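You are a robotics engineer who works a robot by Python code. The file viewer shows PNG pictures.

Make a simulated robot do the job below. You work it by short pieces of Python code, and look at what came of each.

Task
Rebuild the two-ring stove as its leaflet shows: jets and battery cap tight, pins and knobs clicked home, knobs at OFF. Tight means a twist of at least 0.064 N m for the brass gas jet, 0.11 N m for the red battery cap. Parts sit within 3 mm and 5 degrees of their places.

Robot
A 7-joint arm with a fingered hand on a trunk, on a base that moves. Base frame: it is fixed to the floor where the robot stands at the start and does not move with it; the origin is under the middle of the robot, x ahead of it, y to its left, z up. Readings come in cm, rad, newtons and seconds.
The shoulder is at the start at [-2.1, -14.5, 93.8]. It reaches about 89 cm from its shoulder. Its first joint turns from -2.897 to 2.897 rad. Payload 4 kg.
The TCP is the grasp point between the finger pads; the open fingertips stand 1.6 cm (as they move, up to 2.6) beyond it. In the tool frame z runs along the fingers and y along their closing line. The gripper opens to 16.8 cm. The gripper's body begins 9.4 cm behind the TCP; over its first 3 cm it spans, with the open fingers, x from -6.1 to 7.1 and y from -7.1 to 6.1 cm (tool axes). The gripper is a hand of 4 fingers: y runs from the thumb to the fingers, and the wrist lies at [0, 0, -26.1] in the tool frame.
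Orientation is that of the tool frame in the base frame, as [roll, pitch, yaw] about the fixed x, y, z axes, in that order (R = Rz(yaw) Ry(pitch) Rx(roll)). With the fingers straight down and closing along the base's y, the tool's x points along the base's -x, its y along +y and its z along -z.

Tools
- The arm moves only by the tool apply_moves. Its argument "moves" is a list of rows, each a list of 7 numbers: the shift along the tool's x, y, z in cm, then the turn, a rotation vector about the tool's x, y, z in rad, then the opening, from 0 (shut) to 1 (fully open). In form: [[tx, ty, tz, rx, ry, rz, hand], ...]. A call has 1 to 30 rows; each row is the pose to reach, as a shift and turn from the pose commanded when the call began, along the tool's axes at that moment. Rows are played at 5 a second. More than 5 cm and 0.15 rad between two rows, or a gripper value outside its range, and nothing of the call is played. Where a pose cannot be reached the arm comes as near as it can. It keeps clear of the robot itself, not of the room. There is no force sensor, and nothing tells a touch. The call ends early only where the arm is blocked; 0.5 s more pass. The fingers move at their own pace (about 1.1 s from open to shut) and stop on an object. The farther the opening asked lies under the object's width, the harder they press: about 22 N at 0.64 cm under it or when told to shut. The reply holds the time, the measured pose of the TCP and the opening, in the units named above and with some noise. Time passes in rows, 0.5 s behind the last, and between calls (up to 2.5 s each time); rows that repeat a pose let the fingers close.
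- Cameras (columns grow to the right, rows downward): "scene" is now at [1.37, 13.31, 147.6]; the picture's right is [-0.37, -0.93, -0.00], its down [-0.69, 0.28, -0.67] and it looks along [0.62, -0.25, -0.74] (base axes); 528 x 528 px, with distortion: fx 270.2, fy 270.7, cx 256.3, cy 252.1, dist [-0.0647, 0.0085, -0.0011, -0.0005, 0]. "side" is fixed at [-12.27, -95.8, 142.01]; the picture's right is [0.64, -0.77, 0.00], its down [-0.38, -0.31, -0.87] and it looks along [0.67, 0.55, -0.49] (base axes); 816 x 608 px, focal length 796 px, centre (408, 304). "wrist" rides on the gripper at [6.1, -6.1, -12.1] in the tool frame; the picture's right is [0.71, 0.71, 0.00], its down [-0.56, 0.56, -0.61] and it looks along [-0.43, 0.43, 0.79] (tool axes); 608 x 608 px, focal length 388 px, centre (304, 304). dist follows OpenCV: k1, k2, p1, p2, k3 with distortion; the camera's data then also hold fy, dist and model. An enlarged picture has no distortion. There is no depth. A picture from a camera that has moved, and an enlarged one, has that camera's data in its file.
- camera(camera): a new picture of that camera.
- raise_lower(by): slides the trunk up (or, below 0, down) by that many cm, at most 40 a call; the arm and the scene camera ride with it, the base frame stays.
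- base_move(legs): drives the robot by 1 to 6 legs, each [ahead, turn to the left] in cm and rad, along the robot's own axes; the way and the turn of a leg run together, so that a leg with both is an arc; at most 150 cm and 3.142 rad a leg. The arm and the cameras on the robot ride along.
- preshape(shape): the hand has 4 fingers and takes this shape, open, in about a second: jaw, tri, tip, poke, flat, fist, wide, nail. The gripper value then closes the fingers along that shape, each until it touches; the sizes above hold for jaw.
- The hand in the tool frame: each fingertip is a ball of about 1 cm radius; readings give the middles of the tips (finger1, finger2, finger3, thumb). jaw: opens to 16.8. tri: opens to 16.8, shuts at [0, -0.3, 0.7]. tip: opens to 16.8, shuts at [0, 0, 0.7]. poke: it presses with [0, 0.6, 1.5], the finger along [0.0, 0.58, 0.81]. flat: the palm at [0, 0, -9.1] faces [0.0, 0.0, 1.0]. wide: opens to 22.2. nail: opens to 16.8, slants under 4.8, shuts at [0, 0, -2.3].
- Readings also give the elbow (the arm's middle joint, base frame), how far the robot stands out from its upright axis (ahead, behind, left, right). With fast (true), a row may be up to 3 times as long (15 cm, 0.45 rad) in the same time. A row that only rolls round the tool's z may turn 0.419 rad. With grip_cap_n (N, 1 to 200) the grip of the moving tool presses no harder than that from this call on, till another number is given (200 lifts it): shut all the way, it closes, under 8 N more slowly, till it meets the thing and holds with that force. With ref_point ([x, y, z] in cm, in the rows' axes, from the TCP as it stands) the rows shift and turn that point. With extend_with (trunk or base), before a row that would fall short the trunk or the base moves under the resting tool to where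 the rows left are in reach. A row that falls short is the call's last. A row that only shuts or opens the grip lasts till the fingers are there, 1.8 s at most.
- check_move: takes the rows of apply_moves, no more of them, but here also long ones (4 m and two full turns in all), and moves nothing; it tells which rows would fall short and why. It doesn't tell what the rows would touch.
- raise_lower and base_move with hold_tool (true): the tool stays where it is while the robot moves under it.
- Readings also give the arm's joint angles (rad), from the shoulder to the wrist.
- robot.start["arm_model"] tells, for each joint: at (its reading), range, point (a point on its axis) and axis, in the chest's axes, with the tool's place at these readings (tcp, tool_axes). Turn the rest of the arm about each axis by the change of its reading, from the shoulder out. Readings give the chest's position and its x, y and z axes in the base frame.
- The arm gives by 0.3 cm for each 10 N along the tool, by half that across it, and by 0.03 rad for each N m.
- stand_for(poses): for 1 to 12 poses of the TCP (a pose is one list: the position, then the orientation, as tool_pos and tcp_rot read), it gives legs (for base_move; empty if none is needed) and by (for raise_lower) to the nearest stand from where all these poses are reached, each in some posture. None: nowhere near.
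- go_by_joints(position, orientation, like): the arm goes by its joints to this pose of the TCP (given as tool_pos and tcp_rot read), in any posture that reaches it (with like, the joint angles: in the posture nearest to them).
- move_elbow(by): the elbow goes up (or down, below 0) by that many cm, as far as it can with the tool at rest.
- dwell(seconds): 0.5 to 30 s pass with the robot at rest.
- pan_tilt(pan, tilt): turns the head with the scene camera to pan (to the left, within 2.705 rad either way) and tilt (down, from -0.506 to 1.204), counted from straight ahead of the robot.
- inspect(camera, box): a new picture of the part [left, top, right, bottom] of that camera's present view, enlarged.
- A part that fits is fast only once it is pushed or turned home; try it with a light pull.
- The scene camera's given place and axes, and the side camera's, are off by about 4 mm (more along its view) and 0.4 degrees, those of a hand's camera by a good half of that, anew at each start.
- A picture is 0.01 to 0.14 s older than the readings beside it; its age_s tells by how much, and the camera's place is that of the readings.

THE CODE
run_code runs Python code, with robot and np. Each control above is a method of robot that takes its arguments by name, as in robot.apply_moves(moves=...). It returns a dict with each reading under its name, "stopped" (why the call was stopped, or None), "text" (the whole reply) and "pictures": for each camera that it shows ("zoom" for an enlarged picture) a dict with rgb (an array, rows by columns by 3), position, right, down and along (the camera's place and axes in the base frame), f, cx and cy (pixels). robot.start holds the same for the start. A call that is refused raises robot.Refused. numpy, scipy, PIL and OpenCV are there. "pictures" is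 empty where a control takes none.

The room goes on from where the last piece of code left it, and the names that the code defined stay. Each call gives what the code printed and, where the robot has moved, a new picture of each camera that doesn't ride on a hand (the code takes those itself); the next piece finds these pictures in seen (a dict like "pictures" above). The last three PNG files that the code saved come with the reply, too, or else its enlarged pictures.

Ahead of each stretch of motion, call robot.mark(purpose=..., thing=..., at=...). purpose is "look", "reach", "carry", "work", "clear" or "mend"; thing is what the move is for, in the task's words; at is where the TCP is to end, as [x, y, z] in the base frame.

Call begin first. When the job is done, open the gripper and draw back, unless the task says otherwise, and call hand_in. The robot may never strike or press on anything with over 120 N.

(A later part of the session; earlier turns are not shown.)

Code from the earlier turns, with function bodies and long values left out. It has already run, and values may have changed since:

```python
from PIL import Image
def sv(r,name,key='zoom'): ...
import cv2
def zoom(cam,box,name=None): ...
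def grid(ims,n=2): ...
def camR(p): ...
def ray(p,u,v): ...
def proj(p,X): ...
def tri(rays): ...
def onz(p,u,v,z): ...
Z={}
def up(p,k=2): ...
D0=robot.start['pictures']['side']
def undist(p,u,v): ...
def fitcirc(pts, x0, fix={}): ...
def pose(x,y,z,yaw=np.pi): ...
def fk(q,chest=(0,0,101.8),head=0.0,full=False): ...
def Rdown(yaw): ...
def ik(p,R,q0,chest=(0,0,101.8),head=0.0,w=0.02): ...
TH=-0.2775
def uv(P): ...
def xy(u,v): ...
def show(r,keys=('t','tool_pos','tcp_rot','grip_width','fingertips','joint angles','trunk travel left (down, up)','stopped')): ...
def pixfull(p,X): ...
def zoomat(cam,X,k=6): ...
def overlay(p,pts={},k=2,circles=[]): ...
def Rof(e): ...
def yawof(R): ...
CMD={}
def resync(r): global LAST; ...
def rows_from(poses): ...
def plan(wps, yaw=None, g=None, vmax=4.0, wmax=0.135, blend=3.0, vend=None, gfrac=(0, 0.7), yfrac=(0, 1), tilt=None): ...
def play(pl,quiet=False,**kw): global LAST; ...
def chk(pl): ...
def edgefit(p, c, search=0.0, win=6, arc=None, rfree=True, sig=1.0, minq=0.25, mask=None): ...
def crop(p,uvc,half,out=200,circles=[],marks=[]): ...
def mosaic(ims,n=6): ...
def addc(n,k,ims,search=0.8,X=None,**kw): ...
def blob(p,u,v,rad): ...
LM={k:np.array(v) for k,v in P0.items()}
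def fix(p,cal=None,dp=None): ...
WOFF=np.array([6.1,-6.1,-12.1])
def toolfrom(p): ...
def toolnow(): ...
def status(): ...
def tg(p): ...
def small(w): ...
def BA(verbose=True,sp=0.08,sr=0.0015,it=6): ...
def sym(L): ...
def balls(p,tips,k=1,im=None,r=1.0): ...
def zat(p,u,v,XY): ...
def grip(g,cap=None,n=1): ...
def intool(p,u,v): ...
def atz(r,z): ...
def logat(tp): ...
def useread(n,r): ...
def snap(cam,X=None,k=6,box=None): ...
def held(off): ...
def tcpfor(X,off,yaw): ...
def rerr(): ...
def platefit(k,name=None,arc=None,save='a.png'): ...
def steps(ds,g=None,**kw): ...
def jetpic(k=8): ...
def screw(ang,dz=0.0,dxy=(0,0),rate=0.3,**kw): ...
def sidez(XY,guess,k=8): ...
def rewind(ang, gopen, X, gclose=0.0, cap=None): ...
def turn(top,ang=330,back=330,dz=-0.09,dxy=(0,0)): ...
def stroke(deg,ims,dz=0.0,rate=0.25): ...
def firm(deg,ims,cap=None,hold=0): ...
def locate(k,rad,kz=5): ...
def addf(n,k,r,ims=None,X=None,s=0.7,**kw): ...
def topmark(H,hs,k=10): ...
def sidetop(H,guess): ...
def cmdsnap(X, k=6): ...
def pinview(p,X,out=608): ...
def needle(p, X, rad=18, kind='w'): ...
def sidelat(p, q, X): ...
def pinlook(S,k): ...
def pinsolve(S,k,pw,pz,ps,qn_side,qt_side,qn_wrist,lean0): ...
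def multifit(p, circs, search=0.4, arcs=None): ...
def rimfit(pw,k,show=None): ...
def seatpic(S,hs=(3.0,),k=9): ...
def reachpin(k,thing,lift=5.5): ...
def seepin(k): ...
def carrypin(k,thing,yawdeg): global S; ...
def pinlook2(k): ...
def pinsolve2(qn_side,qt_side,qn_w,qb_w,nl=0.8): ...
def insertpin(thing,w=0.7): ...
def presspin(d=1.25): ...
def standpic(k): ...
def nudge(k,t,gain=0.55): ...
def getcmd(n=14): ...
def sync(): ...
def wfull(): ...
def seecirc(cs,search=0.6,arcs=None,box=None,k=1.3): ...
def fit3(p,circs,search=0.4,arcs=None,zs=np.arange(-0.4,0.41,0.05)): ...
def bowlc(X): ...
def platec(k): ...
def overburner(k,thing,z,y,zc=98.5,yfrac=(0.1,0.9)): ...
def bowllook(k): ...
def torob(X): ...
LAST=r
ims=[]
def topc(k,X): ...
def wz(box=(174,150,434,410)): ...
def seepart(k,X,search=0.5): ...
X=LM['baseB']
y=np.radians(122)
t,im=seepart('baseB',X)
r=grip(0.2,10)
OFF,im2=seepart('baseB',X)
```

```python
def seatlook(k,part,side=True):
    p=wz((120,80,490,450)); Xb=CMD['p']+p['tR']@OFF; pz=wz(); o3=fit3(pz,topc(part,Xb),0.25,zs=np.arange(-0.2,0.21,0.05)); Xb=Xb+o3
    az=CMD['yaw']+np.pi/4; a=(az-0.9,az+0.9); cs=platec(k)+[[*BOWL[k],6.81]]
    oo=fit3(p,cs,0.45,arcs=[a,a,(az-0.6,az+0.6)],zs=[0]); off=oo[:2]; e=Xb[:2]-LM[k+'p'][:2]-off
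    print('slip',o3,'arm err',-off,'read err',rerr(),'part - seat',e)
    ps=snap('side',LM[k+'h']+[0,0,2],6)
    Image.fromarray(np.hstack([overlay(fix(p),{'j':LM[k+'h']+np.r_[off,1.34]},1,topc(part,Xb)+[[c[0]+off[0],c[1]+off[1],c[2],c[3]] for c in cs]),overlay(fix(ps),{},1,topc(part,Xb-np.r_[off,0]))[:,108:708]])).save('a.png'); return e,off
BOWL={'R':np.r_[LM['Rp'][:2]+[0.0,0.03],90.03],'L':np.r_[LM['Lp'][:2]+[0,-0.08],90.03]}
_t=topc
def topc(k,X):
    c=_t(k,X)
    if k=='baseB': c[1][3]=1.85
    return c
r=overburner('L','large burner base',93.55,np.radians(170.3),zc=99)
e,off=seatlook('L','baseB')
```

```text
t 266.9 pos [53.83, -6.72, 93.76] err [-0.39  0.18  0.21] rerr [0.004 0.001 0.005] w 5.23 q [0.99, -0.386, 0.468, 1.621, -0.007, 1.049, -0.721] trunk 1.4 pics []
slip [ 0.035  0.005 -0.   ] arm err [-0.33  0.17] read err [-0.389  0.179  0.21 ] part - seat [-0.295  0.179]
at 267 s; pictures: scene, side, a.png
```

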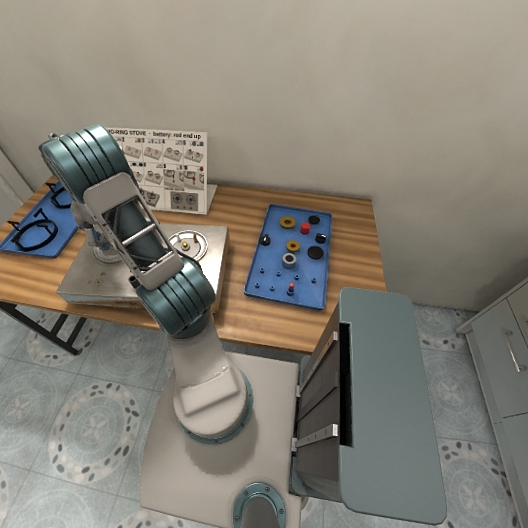

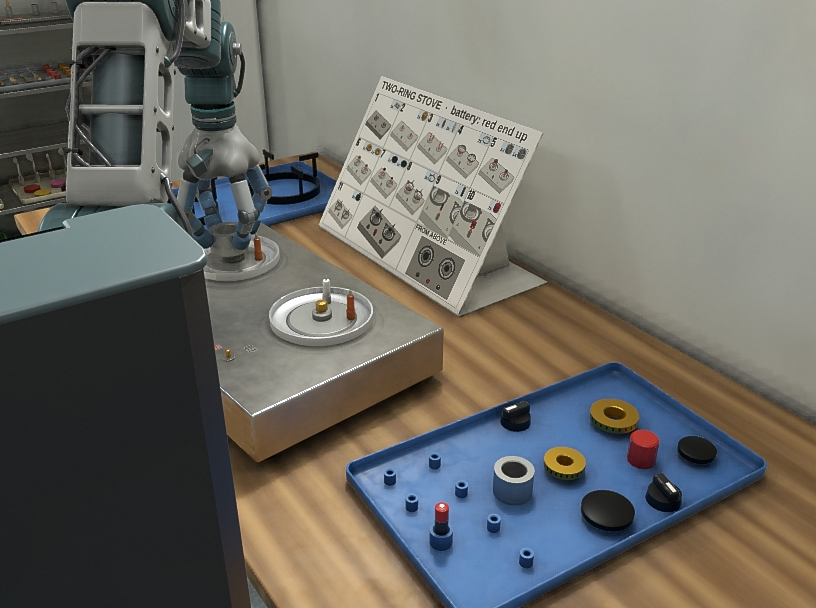

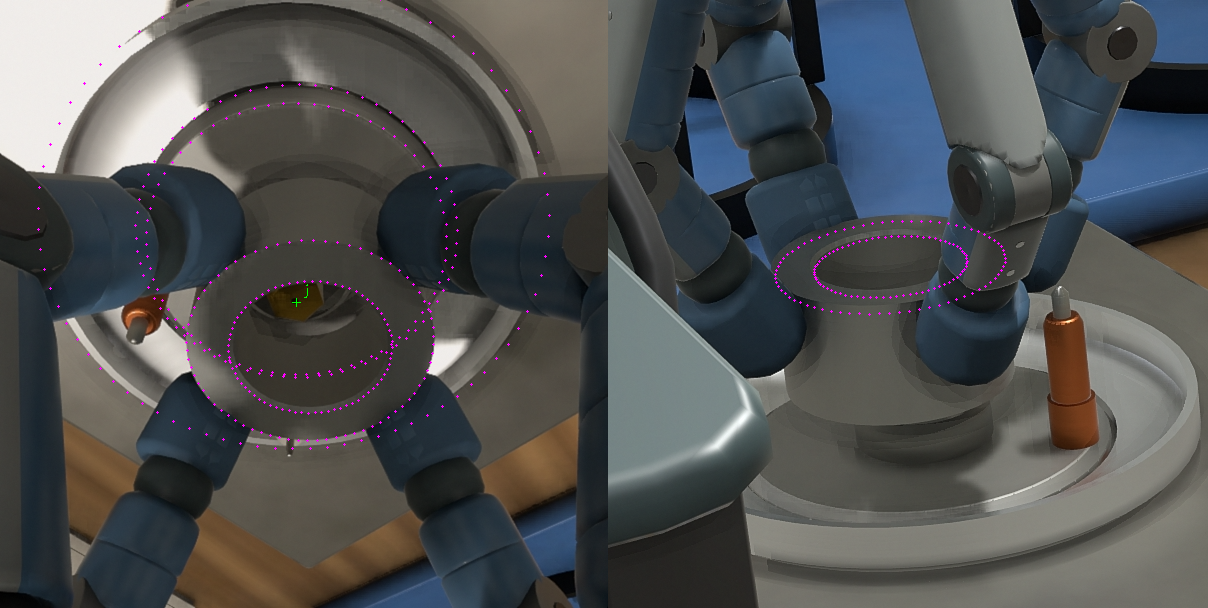

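```python
d=-e*0.75
r=steps([[d[0],d[1],-0.2],[d[0],d[1],-0.5]])
e,off=seatlook('L','baseB')
if np.linalg.norm(e)<0.2:
    d=-e*0.8; r=steps([[d[0],d[1],-0.25],[d[0],d[1],-0.55],[d[0],d[1],-0.9],[d[0],d[1],-1.2]]); e,off=seatlook('L','baseB'); print('top z',LAST['tool_pos'][2]-OFF[2],'want',89.135+3.13)
```

```text
t 267.5 pos [54.23, -6.85, 93.38] err [-0.21  0.18  0.33] rerr [ 0.007 -0.002  0.006] w 5.23 q [0.995, -0.382, 0.48, 1.621, -0.009, 1.037, -0.73] trunk 1.4 pics []
slip [ 0.005 -0.018  0.05 ] arm err [-0.19   0.075] read err [-0.21   0.183  0.33 ] part - seat [ 0.036 -0.074]
t 268.6 pos [54.17, -6.81, 92.13] err [-0.24  0.16  0.28] rerr [ 0.007 -0.004  0.005] w 5.25 q [0.993, -0.384, 0.496, 1.637, -0.005, 1.002, -0.728] trunk 1.4 pics []
slip [ 0.    -0.041  0.1  ] arm err [-0.18  0.11] read err [-0.242  0.164  0.28 ] part - seat [ 0.012 -0.003]
top z 92.39646954785803 want 92.265
at 269 s; pictures: scene, side, a.png
```

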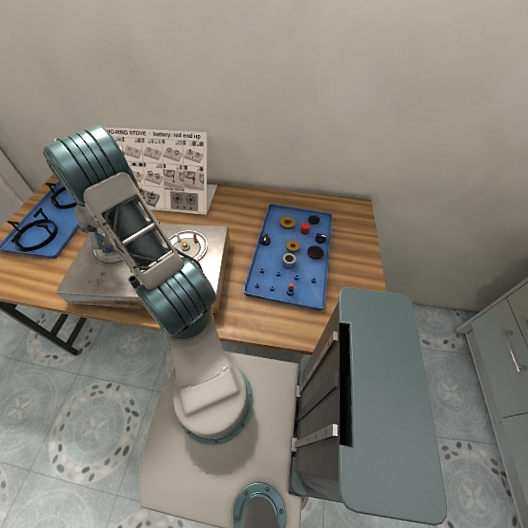

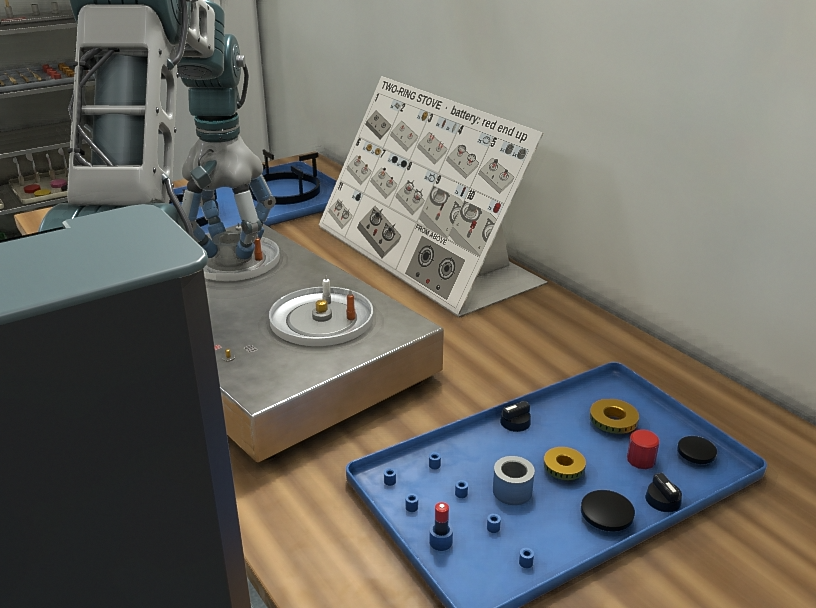

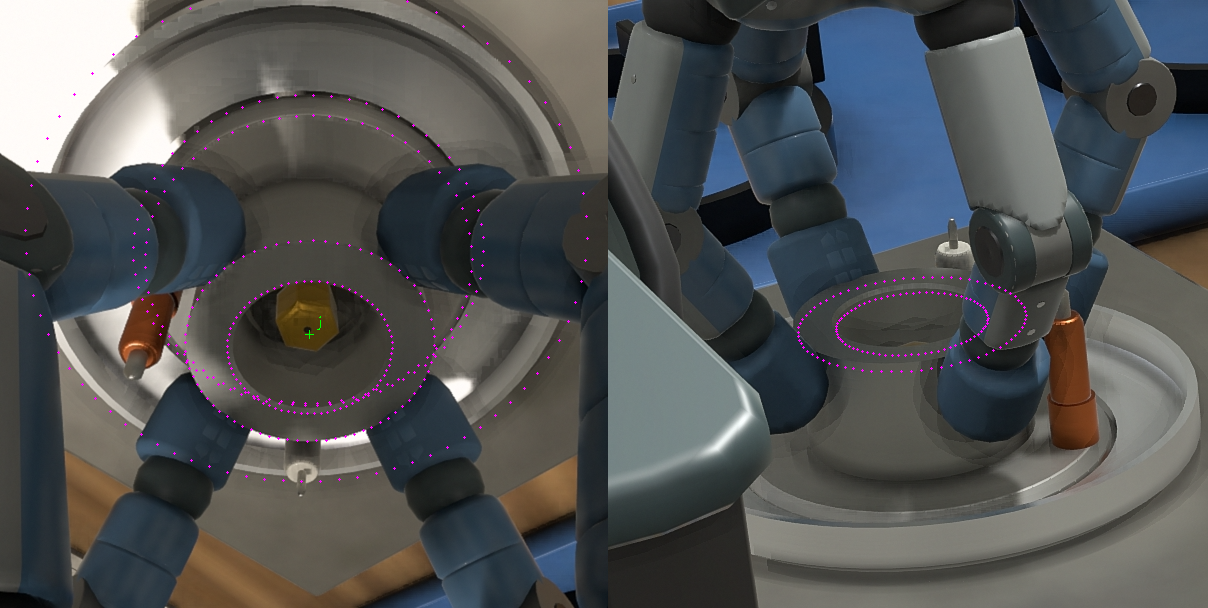

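```python
r=steps([[0,0,-0.15],[0,0,-0.33]])
robot.mark(purpose='clear',thing='large burner base',at=[54.2,-6.9,98.5])
r=grip(0.40)
X=LM['baseS']; y=np.radians(170.3)
robot.mark(purpose='reach',thing='small burner base',at=[46.7,-62.3,83.6])
r=play(plan([CMD['p']+[0,0,7],[X[0]+0.5,X[1]+3,97.5],[X[0],X[1],92],[X[0],X[1],83.55]],yaw=y,g=0.345,blend=4,gfrac=(0.2,0.6)))
t,im=seepart('baseS',X)
def checkseat(k,part,ztop,cams=('side','scene')):
    Xs=np.r_[LM[k+'h'][:2],ztop]; ims=[]
    for cam in cams:
        p=snap(cam,Xs-[0,0,1],8); o=multifit(p,topc(part,Xs),0.4); print(cam,part,'off',o); pf=fix(p); q=proj(pf,Xs-[0,0,1]); sc=p['f']/np.linalg.norm(Xs-p['position'])
        ims.append(crop(pf,q,5.5*sc,450,circles=topc(part,Xs)))
    return np.hstack(ims)
if np.linalg.norm(t[:2])<0.45:
    r=grip(0.15,10); OFF,im=seepart('baseS',X)
Image.fromarray(np.hstack([cv2.resize(im,(450,450)),checkseat('L','baseB',92.265)])).save('a.png')
```

```text
t 269.5 pos [54.25, -6.83, 92.07] err [-0.16  0.14  0.55] rerr [ 0.007 -0.004  0.005] w 5.21 q [0.993, -0.382, 0.501, 1.637, -0.005, 0.997, -0.728] trunk 1.4 pics []
t 270.7 pos [53.97, -6.75, 91.7] err [-0.44  0.22  0.18] rerr [ 0.005 -0.001  0.005] w 6.85 q [0.993, -0.384, 0.504, 1.642, -0.007, 0.99, -0.726] trunk 1.4 pics []
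tips [[4.36, 0.02, 0.75], [0.06, 4.34, 0.68], [-4.41, 0.07, 0.71], [0.04, -4.36, 0.62]]
t 275.4 pos [46.94, -62.14, 83.72] err [0.22 0.14 0.17] rerr [ 0.007 -0.002  0.004] w 5.66 q [1.984, -0.251, 0.389, 2.185, -0.007, 0.569, -1.852] trunk 1.4 pics []
baseS in tool [ 0.183 -0.185 -0.068] off [-0.211 -0.152 -0.15 ]
t 276.6 pos [46.94, -62.12, 83.71] err [0.22 0.16 0.16] rerr [0.005 0.    0.006] w 4.0 q [1.984, -0.251, 0.389, 2.187, -0.007, 0.567, -1.852] trunk 1.4 pics []
tips [[2.78, 0.03, 0.6], [-0.01, 2.96, 0.58], [-2.82, -0.07, 0.66], [0.02, -2.67, 0.66]]
baseS in tool [ 0.038  0.073 -0.166] off [-0.026  0.077 -0.05 ]
side baseB off [-0.075 -0.155]
scene baseB off [0.14  0.115]
at 277 s; pictures: scene, side, a.png
```

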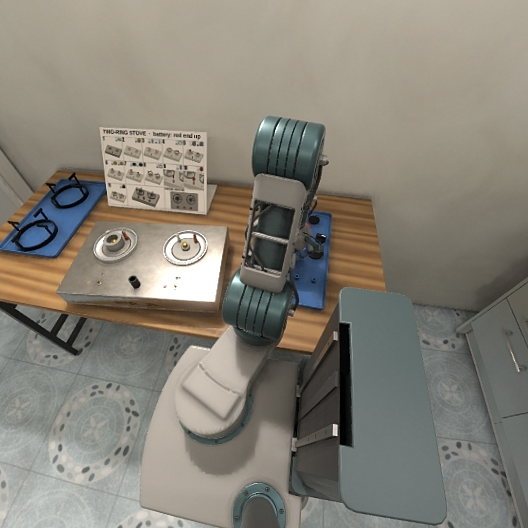

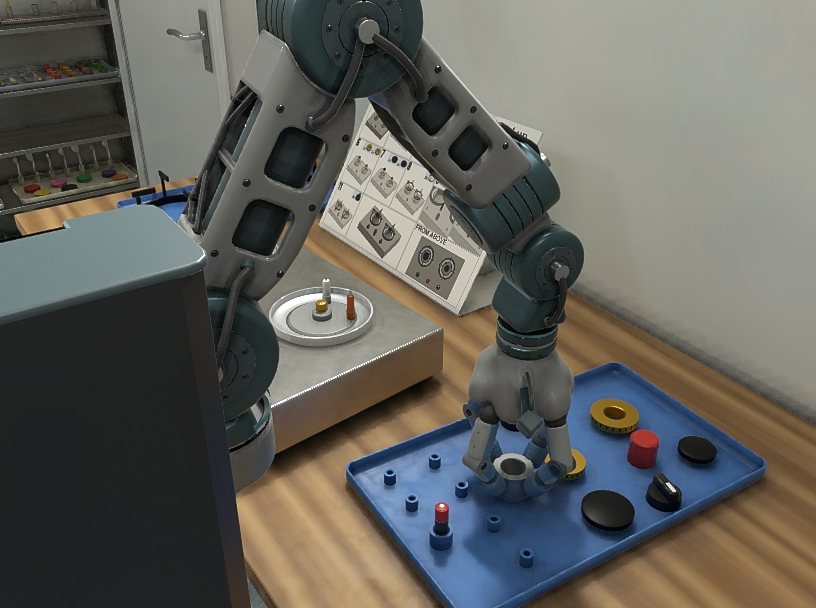

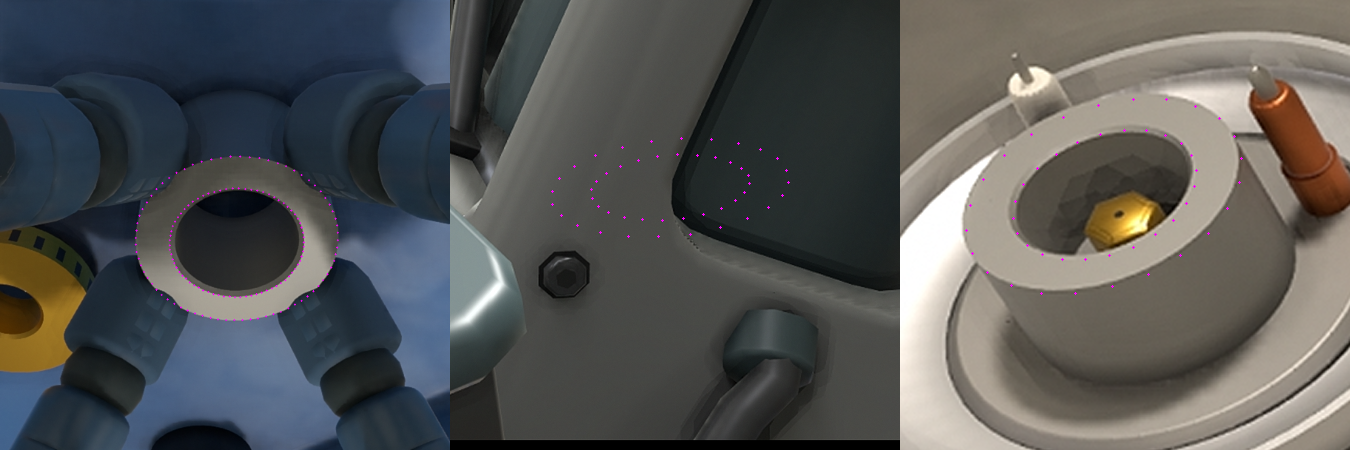

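```python
r=overburner('R','small burner base',93.55,np.radians(170.3),zc=99)
e,off=seatlook('R','baseS')
def settle(k,part,e,ztop,gain=0.8):
    # correct on the way down, then seat with a light push
    top=LAST['tool_pos'][2]-OFF[2]; h=top-ztop; d=-e*gain
    r=steps([[d[0],d[1],-0.15],[d[0],d[1],-0.45]]); e,off=seatlook(k,part)
    if np.linalg.norm(e)>0.2: return False
    d=-e*0.8; h=h-0.45+0.15; n=max(2,int(np.ceil(h/0.35)))
    r=steps([[d[0],d[1],-h*(i+1)/n] for i in range(n)]); e,off=seatlook(k,part); z=LAST['tool_pos'][2]-OFF[2]; print('top z',z,'want',ztop); return z<ztop+0.22
if np.linalg.norm(e)<0.5: ok=settle('R','baseS',e,92.265); print(ok)
```

```text
t 280.2 pos [50.14, -29.46, 93.56] err [-0.23  0.12  0.01] rerr [0.005 0.001 0.006] w 3.94 q [1.375, -0.428, 0.068, 2.194, -0.007, 0.876, -1.065] trunk 1.4 pics []
slip [ 0.025  0.005 -0.   ] arm err [-0.08  0.12] read err [-0.227  0.124  0.01 ] part - seat [-0.056  0.123]
t 281.1 pos [50.17, -29.66, 93.22] err [-0.24  0.02  0.12] rerr [0.005 0.    0.007] w 3.94 q [1.377, -0.426, 0.075, 2.197, -0.009, 0.866, -1.068] trunk 1.4 pics []
slip [ 0.025  0.005 -0.   ] arm err [-0.05   0.175] read err [-0.242  0.022  0.12 ] part - seat [0.019 0.08 ]
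t 282.2 pos [50.24, -29.57, 92.24] err [-0.16  0.18  0.3 ] rerr [ 0.007 -0.003  0.005] w 3.97 q [1.379, -0.424, 0.096, 2.213, -0.007, 0.827, -1.07] trunk 1.4 pics []
slip [ 0.031 -0.003  0.05 ] arm err [0.02  0.185] read err [-0.157  0.176  0.301] part - seat [0.079 0.018]
top z 92.40595330740273 want 92.265
True
at 282 s; pictures: scene, side, a.png
```

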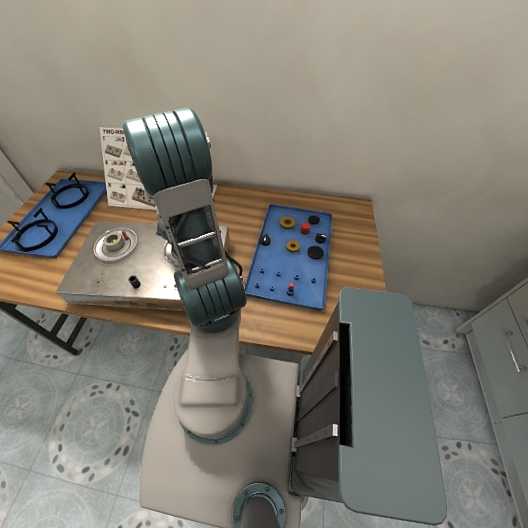

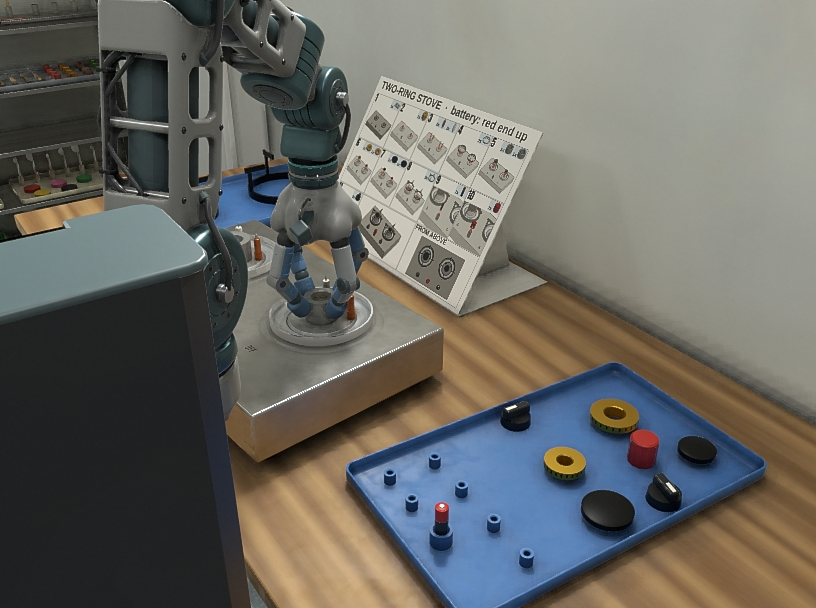

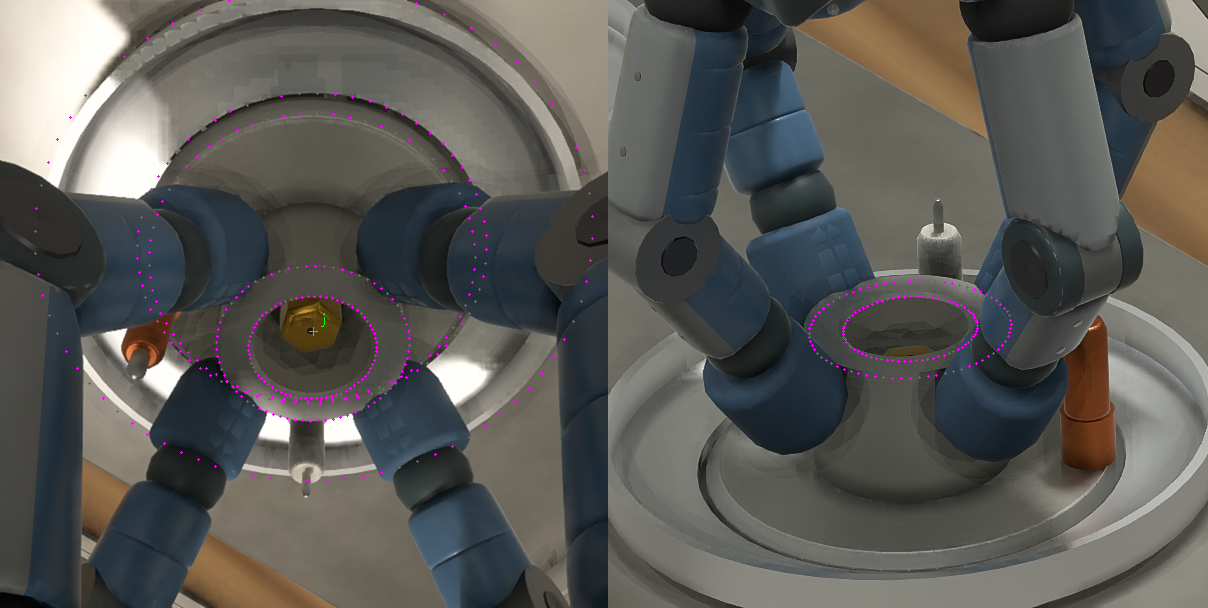

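```python
A=fix({**Z['sc_tray1']}); B1=fix(Z['s1_T'])
# rim height from the near left corner and the far corner
SDf=fix({**D0,'cam':'side'})
print('far right corner',tri([ray(B1,222/2,72/2),ray(fix(Z['sa3']),816,318)])[0])
Z['sd_tray']=snap('side',box=[560,340,816,560]); pf=fix(Z['sd_tray'])
Z['sc_tr3']=snap('scene',[56,-68,82],4.5)
im=pf['rgb'].copy(); Image.fromarray(im).save('a.png')
for z in (81.6,81.8,82.0):
    print(z,[uv(onz(B1,u/2,v/2,z)).round(2) for u,v in [(400,162),(800,362),(100,143),(0,618),(400,847)]],[uv(onz(fix(Z['sa3']),u,v,z)).round(2) for u,v in [(500,488),(800,333),(600,135)]])
for k in ('ringB','ringS','capB','capS','red','k1mark','k2mark'): print(k,uv(LM[k]))
```

```text
far right corner [ 66.664 -82.291  81.724]
81.6 [array([ 79.27, -60.93]), array([ 61.73, -59.52]), array([ 88.68, -56.02]), array([ 74.97, -36.28]), array([ 59.26, -35.6 ])] [array([ 73.84, -60.49]), array([ 84.75, -61.23]), array([ 87.24, -53.12])]
81.8 [array([ 79.08, -60.72]), array([ 61.59, -59.32]), array([ 88.46, -55.82]), array([ 74.79, -36.15]), array([ 59.13, -35.47])] [array([ 73.64, -60.6 ]), array([ 84.52, -61.34]), array([ 87.  , -53.26])]
82.0 [array([ 78.89, -60.51]), array([ 61.45, -59.11]), array([ 88.24, -55.63]), array([ 74.62, -36.01]), array([ 59.  , -35.33])] [array([ 73.44, -60.72]), array([ 84.29, -61.46]), array([ 86.76, -53.4 ])]
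ringB [ 80.375 -44.957]
ringS [ 69.062 -47.883]
capB [ 67.698 -55.788]
capS [ 83.675 -54.859]
red [ 77.825 -51.615]
k1mark [ 69.656 -37.801]
k2mark [ 74.477 -58.266]
at 282 s; pictures: a.png
```

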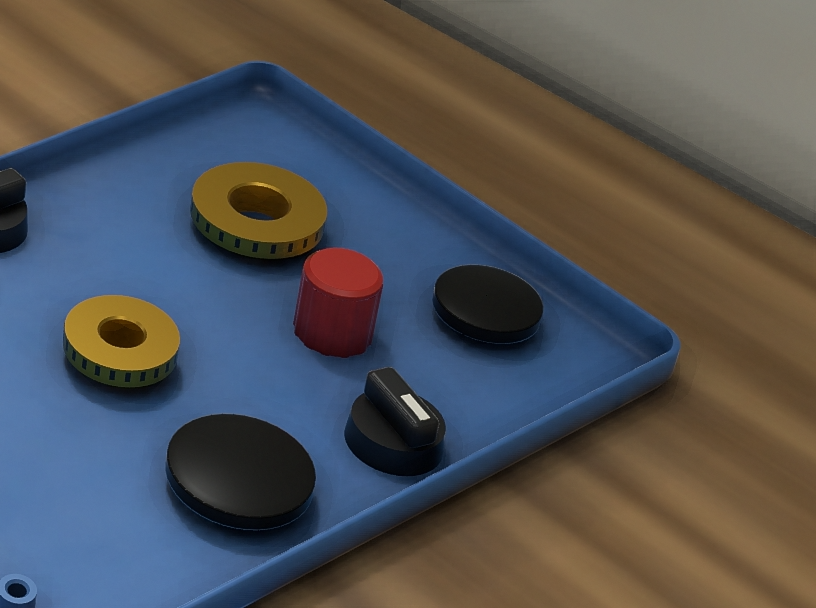

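```python
def pickflat(k,thing,yawdeg,gopen,ztool,gshut,cap=8,lift=7,zc=98.0,hover=0.6,bias=(0,0),release=None):
    global OFF
    X=LM[k]; y=np.radians(yawdeg); T=np.array([X[0]+bias[0],X[1]+bias[1],X[2]+ztool])
    robot.mark(purpose='reach',thing=thing,at=list(np.round(T,1)))
    dirn=(T-CMD['p'])*[1,1,0]; dirn/=np.linalg.norm(dirn)
    r=play(plan([CMD['p']+[0,0,lift],np.r_[T[:2]-3*dirn[:2],min(zc,97)],np.r_[T[:2],91],T+[0,0,hover]-[0.12,0.1,0]],yaw=y,g=gopen,blend=4,gfrac=(0.2,0.6),yfrac=(0.1,0.85)))
    t,im=seepart(k,X); d=CMD['R']@(t-[0,0.05,ztool])+[bias[0],bias[1],0]; print('move',d)
    r=steps([[d[0],d[1],d[2]*0.5],d]); t,im=seepart(k,X)
    if np.linalg.norm(t[:2])<0.3 and abs(t[2]-ztool)<0.16:
        r=grip(gshut,cap); OFF,im2=seepart(k,X); Image.fromarray(np.hstack([im,im2])).save('a.png'); return True
    Image.fromarray(im).save('a.png'); return False
robot.mark(purpose='clear',thing='small burner base',at=[50.3,-29.5,99])
r=grip(0.335)
ok=pickflat('ringS','small brass ring',195,0.35,0.22,0.15); print(ok)
```

```text
t 283.2 pos [50.19, -29.57, 92.18] err [-0.21  0.18  0.24] rerr [ 0.004 -0.002  0.007] w 5.85 q [1.379, -0.426, 0.098, 2.217, -0.007, 0.826, -1.07] trunk 1.4 pics []
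tips [[3.74, 0.03, 0.67], [0.04, 3.74, 0.58], [-3.78, -0.02, 0.54], [-0.02, -3.75, 0.6]]
t 286.8 pos [53.17, -64.96, 82.82] err [-0.01  0.11 -0.18] rerr [0.    0.002 0.005] w 5.95 q [1.986, -0.265, 0.595, 1.861, 0.0, 0.688, -2.274] trunk 1.4 pics []
ringS in tool [-0.014 -0.123  0.62 ] off [-0.075 -0.215  0.2  ]
move [ 0.059 -0.164 -0.4  ]
t 287.6 pos [53.44, -64.99, 82.48] err [ 0.2   0.24 -0.12] rerr [-0.002 -0.     0.005] w 5.95 q [1.984, -0.264, 0.609, 1.852, 0.0, 0.682, -2.274] trunk 1.4 pics []
ringS in tool [0.118 0.037 0.27 ] off [-0.185 -0.26   0.15 ]
t 288.7 pos [53.41, -65.0, 82.44] err [ 0.17  0.23 -0.16] rerr [-0.002  0.002  0.005] w 4.41 q [1.984, -0.264, 0.609, 1.852, 0.0, 0.681, -2.276] trunk 1.4 pics []
tips [[2.97, 0.03, 0.56], [-0.02, 3.08, 0.59], [-3.0, 0.03, 0.58], [0.03, -2.89, 0.58]]
ringS in tool [0.091 0.007 0.22 ] off [-0.151 -0.281  0.2  ]
True
at 289 s; pictures: scene, side, a.png
```

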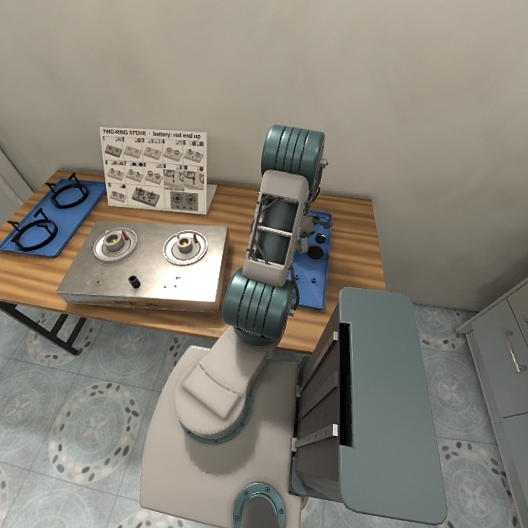

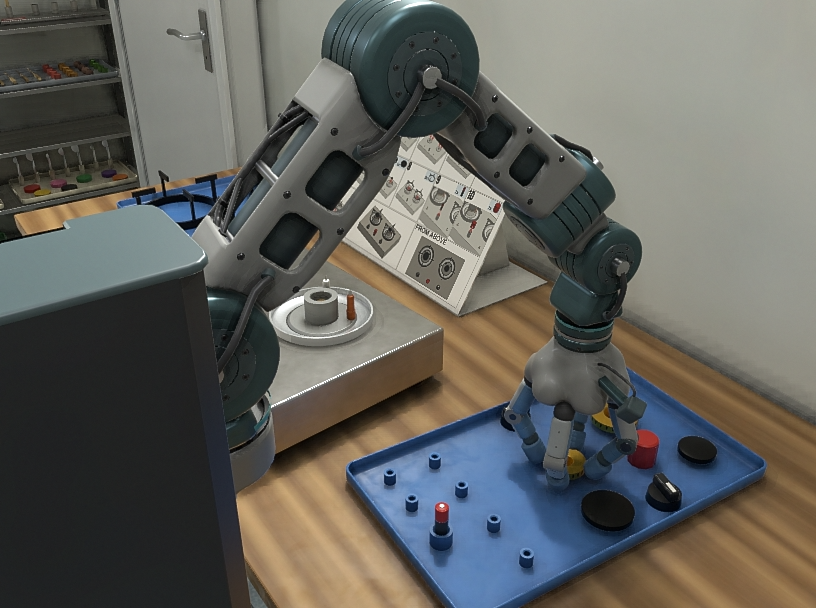

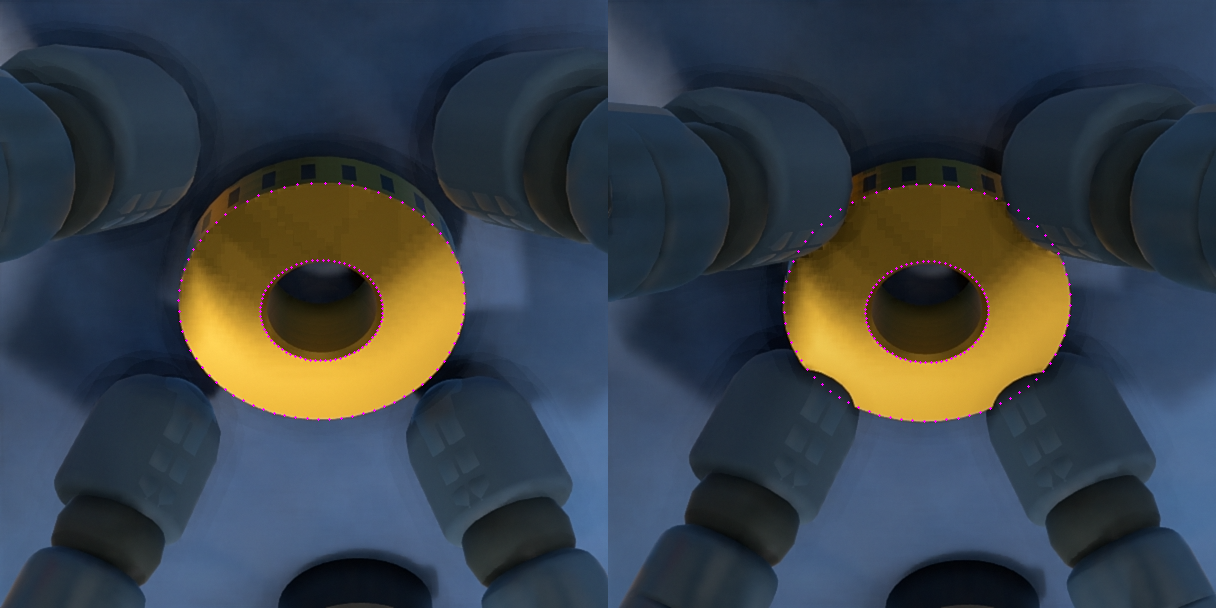

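```python
r=overburner('R','small brass ring',94.75,np.radians(170.3),zc=98.5)
e,off=seatlook('R','ringS')
if np.linalg.norm(e)<0.5: ok=settle('R','ringS',e,93.17); print(ok)
```

```text
t 292.3 pos [50.24, -29.07, 94.8] err [-0.19  0.46  0.05] rerr [0.003 0.002 0.01 ] w 4.41 q [1.368, -0.428, 0.045, 2.169, -0.003, 0.927, -1.063] trunk 1.4 pics []
slip [ 0.03  -0.005 -0.   ] arm err [-0.065  0.325] read err [-0.191  0.458  0.05 ] part - seat [-0.036  0.319]
t 292.9 pos [50.36, -29.64, 94.44] err [-0.1   0.14  0.14] rerr [0.004 0.001 0.01 ] w 4.46 q [1.377, -0.426, 0.052, 2.176, -0.005, 0.911, -1.073] trunk 1.4 pics []
slip [ 0.068  0.022 -0.05 ] arm err [0.01 0.19] read err [-0.1    0.143  0.14 ] part - seat [ 0.105 -0.044]
t 293.9 pos [50.13, -29.55, 93.61] err [-0.25  0.2   0.42] rerr [0.004 0.    0.01 ] w 4.5 q [1.375, -0.424, 0.07, 2.192, -0.003, 0.876, -1.073] trunk 1.4 pics []
slip [ 0.065  0.01  -0.   ] arm err [0.095 0.18 ] read err [-0.245  0.197  0.42 ] part - seat [ 0.104 -0.031]
top z 93.38972895262323 want 93.17
True
at 294 s; pictures: scene, side, a.png
```

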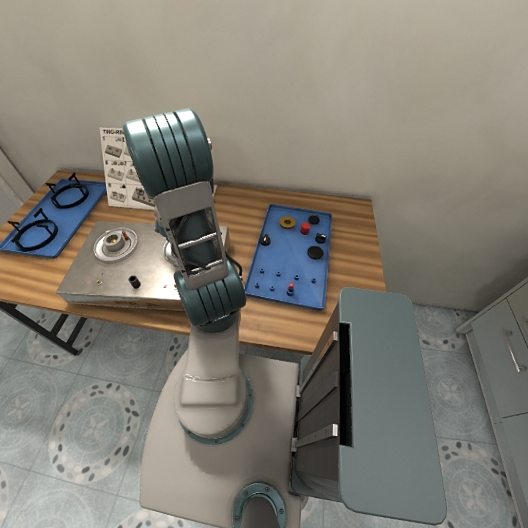

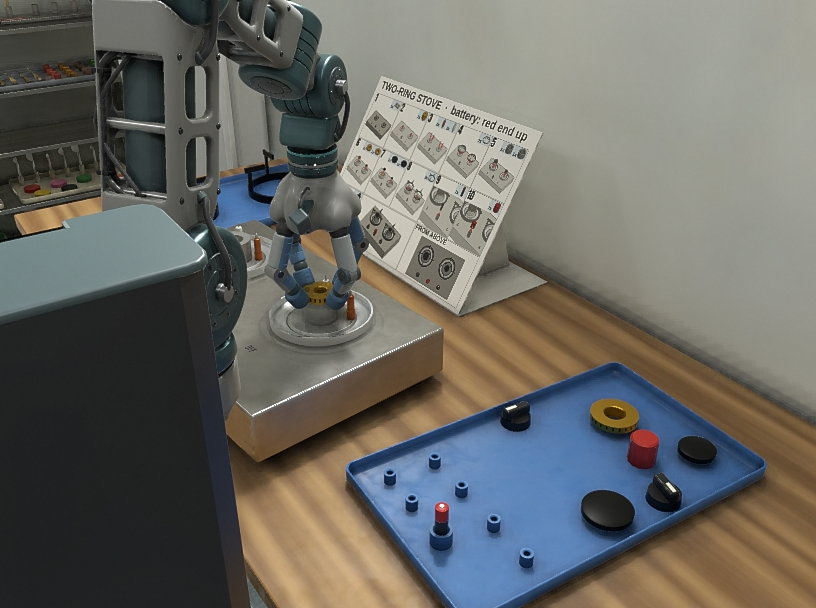

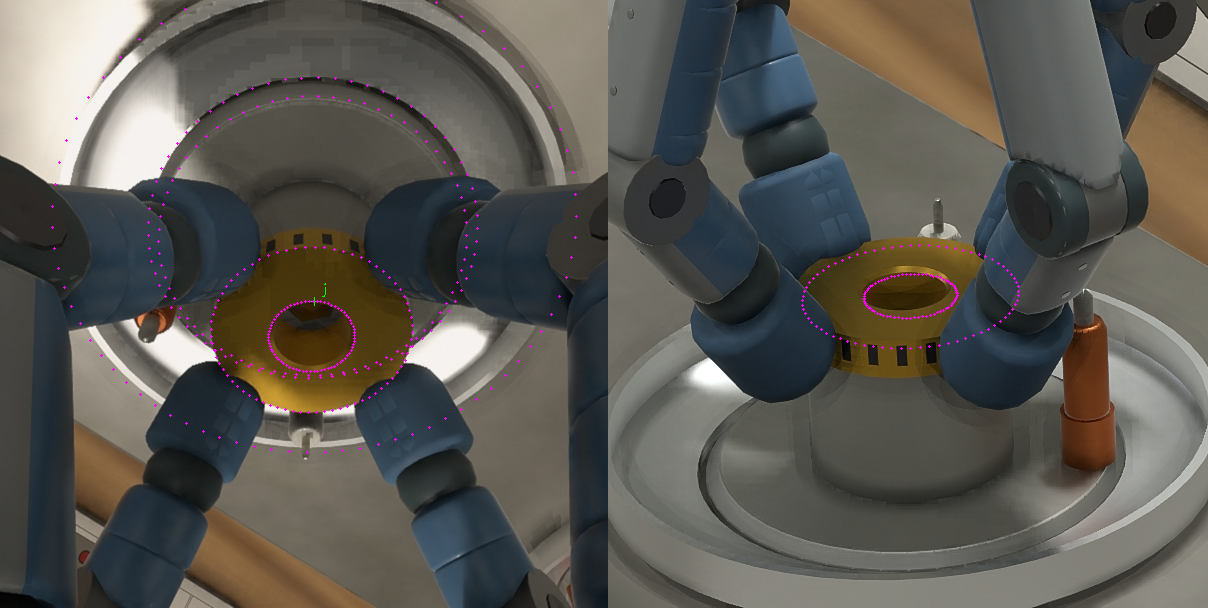

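```python
robot.mark(purpose='clear',thing='small brass ring',at=[50.3,-29.5,98.5])
r=grip(0.35)
ok=pickflat('ringB','large brass ring',188,0.42,0.22,0.2,lift=5); print(ok)
a=np.array(Image.open('a.png').resize((900,450))); Image.fromarray(np.hstack([a[:,450:],checkseat('R','ringS',93.17)])).save('a.png')
```

```text
t 294.9 pos [50.23, -29.46, 93.41] err [-0.15  0.29  0.22] rerr [0.004 0.001 0.01 ] w 5.93 q [1.375, -0.424, 0.073, 2.194, -0.003, 0.873, -1.073] trunk 1.4 pics []
tips [[3.82, 0.01, 0.56], [0.02, 3.91, 0.56], [-3.81, -0.03, 0.57], [-0.01, -3.95, 0.71]]
t 298.5 pos [64.68, -65.22, 83.14] err [-0.18  0.14  0.14] rerr [ 0.009 -0.002  0.002] w 6.95 q [1.84, -0.161, 0.918, 1.244, -0.012, 0.981, -2.096] trunk 1.4 pics []
ringB in tool [-0.12  -0.18   0.919] off [ 0.025 -0.253 -0.1  ]
move [ 0.15  -0.211 -0.699]
t 299.4 pos [64.92, -65.12, 82.38] err [-0.09  0.45  0.08] rerr [ 0.006 -0.002  0.002] w 6.95 q [1.836, -0.157, 0.941, 1.23, -0.01, 0.97, -2.098] trunk 1.4 pics []
ringB in tool [ 0.079 -0.059  0.171] off [-0.039 -0.379 -0.05 ]
t 300.3 pos [64.91, -65.39, 82.41] err [-0.1   0.18  0.11] rerr [ 0.008 -0.001 -0.   ] w 5.44 q [1.836, -0.155, 0.944, 1.227, -0.01, 0.972, -2.098] trunk 1.4 pics []
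tips [[3.59, 0.09, 0.7], [0.04, 3.71, 0.55], [-3.68, 0.01, 0.68], [0.05, -3.57, 0.59]]
ringB in tool [0.035 0.005 0.121] off [-0.005 -0.31  -0.   ]
True
side ringS off [0.01  0.045]
scene ringS off [0.055 0.025]
at 300 s; pictures: scene, side, a.png
```

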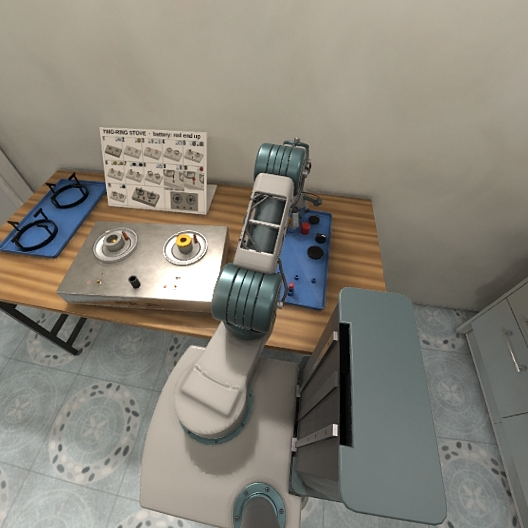

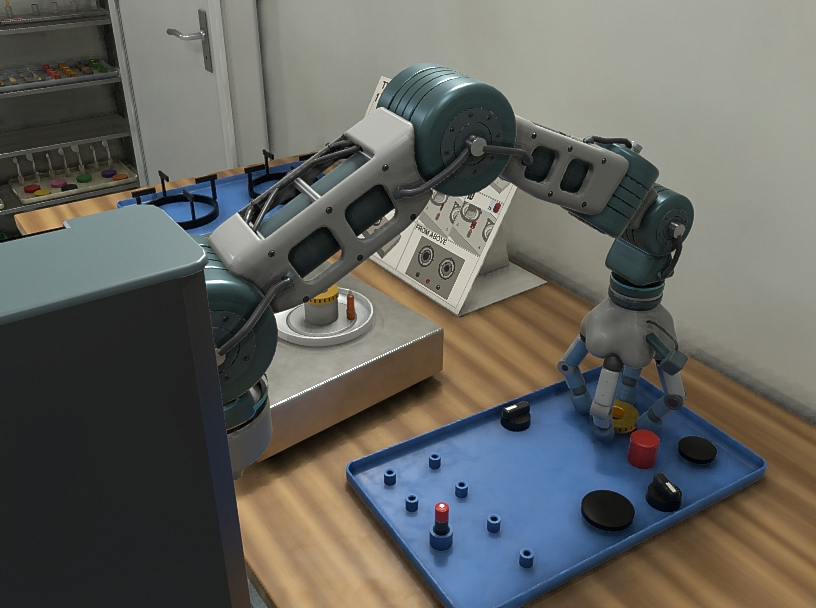

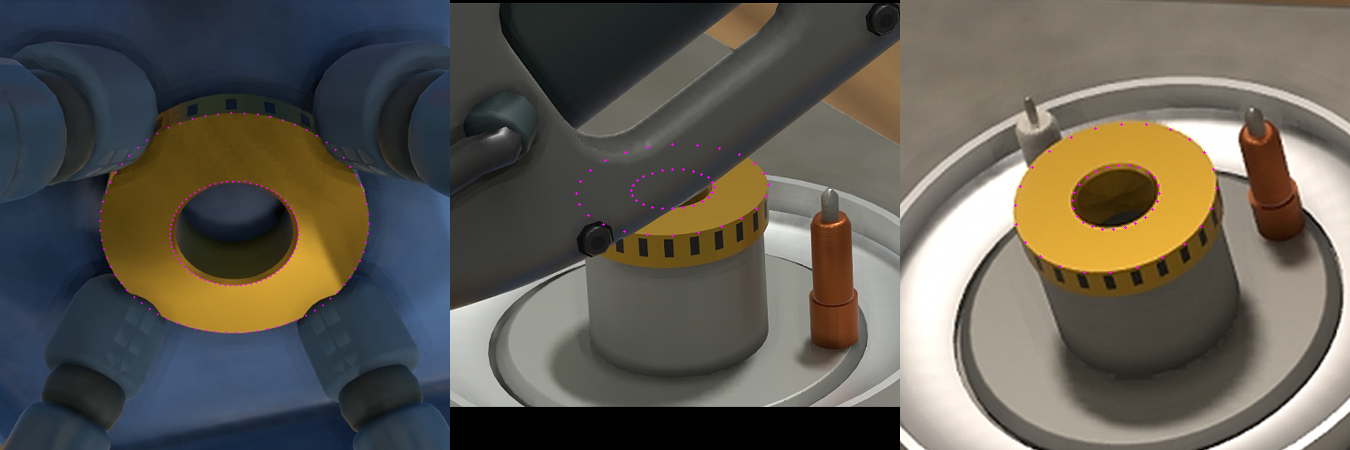

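```python
r=overburner('L','large brass ring',94.55,np.radians(170.3),zc=98.5)
e,off=seatlook('L','ringB')
if np.linalg.norm(e)<0.55: ok=settle('L','ringB',e,93.17); print(ok)
```

```text
t 305.2 pos [53.85, -6.81, 94.83] err [-0.41  0.07  0.28] rerr [ 0.004 -0.001  0.008] w 5.37 q [1.016, -0.422, 0.454, 1.606, -0.003, 1.075, -0.717] trunk 1.4 pics []
slip [ 0.053  0.027 -0.05 ] arm err [-0.355 -0.01 ] read err [-0.408  0.07   0.28 ] part - seat [-0.302  0.022]
t 306.1 pos [54.23, -6.85, 94.51] err [-0.27  0.05  0.41] rerr [ 0.004 -0.001  0.008] w 5.37 q [1.016, -0.415, 0.471, 1.595, -0.003, 1.07, -0.721] trunk 1.4 pics []
slip [ 0.053  0.027 -0.05 ] arm err [-0.25   0.085] read err [-0.27   0.047  0.41 ] part - seat [0.045 0.099]
t 307.4 pos [54.11, -6.81, 93.54] err [-0.35  0.17  0.68] rerr [ 0.005 -0.005  0.008] w 5.41 q [1.016, -0.415, 0.487, 1.607, -0.002, 1.038, -0.723] trunk 1.4 pics []
slip [ 0.035  0.005 -0.   ] arm err [-0.12  0.14] read err [-0.354  0.167  0.679] part - seat [0.121 0.053]
top z 93.41887707690285 want 93.17
False
at 307 s; pictures: scene, side, a.png
```

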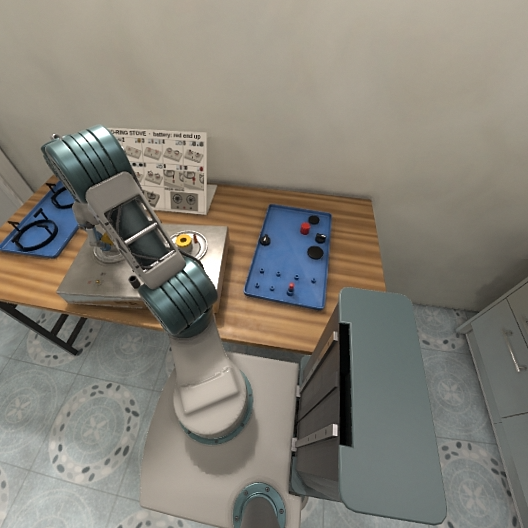

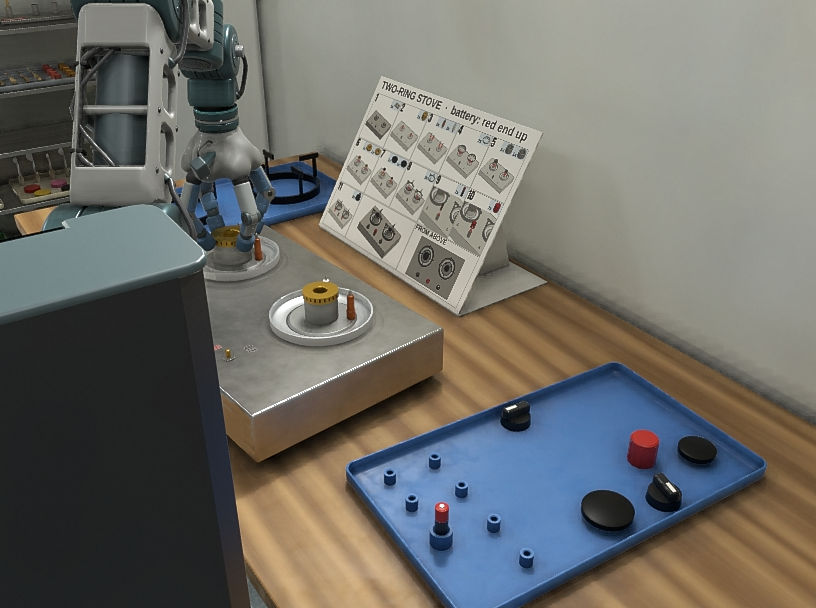

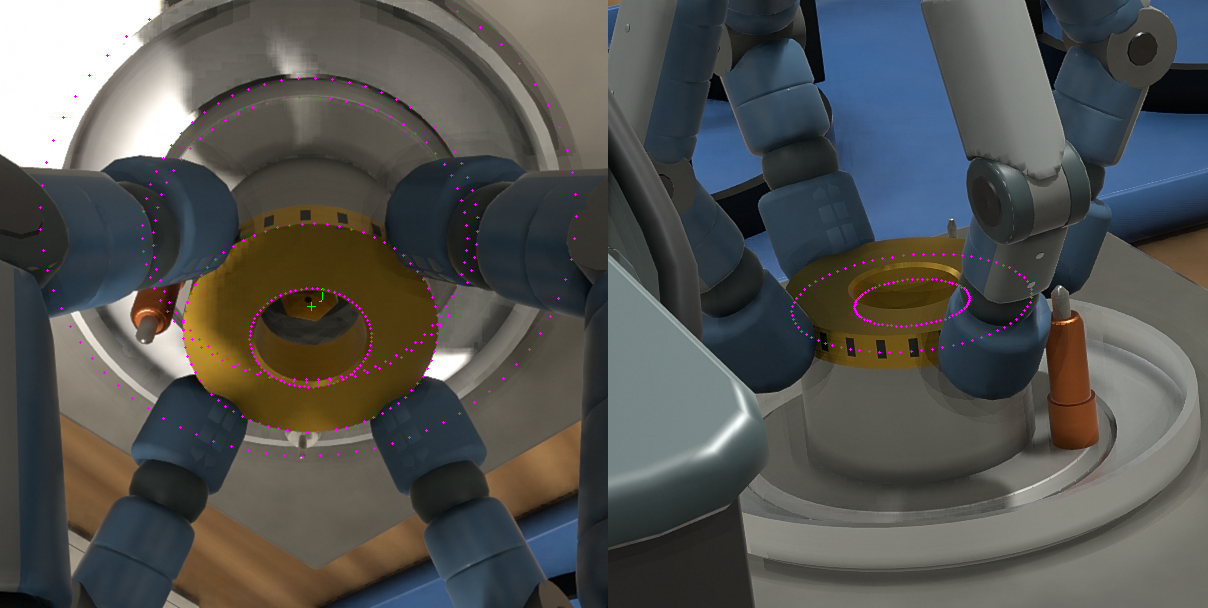

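```python
import inspect as _i
robot.mark(purpose='clear',thing='large brass ring',at=list(np.round(CMD['p'],1)))
r=grip(0.42)
Image.fromarray(checkseat('L','ringB',93.17,cams=('side',))).save('b.png')
p=wz((120,80,490,450)); Image.fromarray(overlay(fix(p),{},1,topc('ringB',np.r_[LM['Lh'][:2],93.17]))).save('a.png')
```

```text
t 308.5 pos [54.1, -6.76, 93.1] err [-0.36  0.22  0.24] rerr [ 0.005 -0.005  0.007] w 7.1 q [1.016, -0.417, 0.489, 1.614, -0.003, 1.033, -0.721] trunk 1.4 pics []
tips [[4.54, 0.02, 0.64], [0.09, 4.5, 0.7], [-4.56, -0.01, 0.64], [-0.02, -4.44, 0.67]]
side ringB off [0.09 0.21]
at 309 s; pictures: scene, side, b.png, a.png
```

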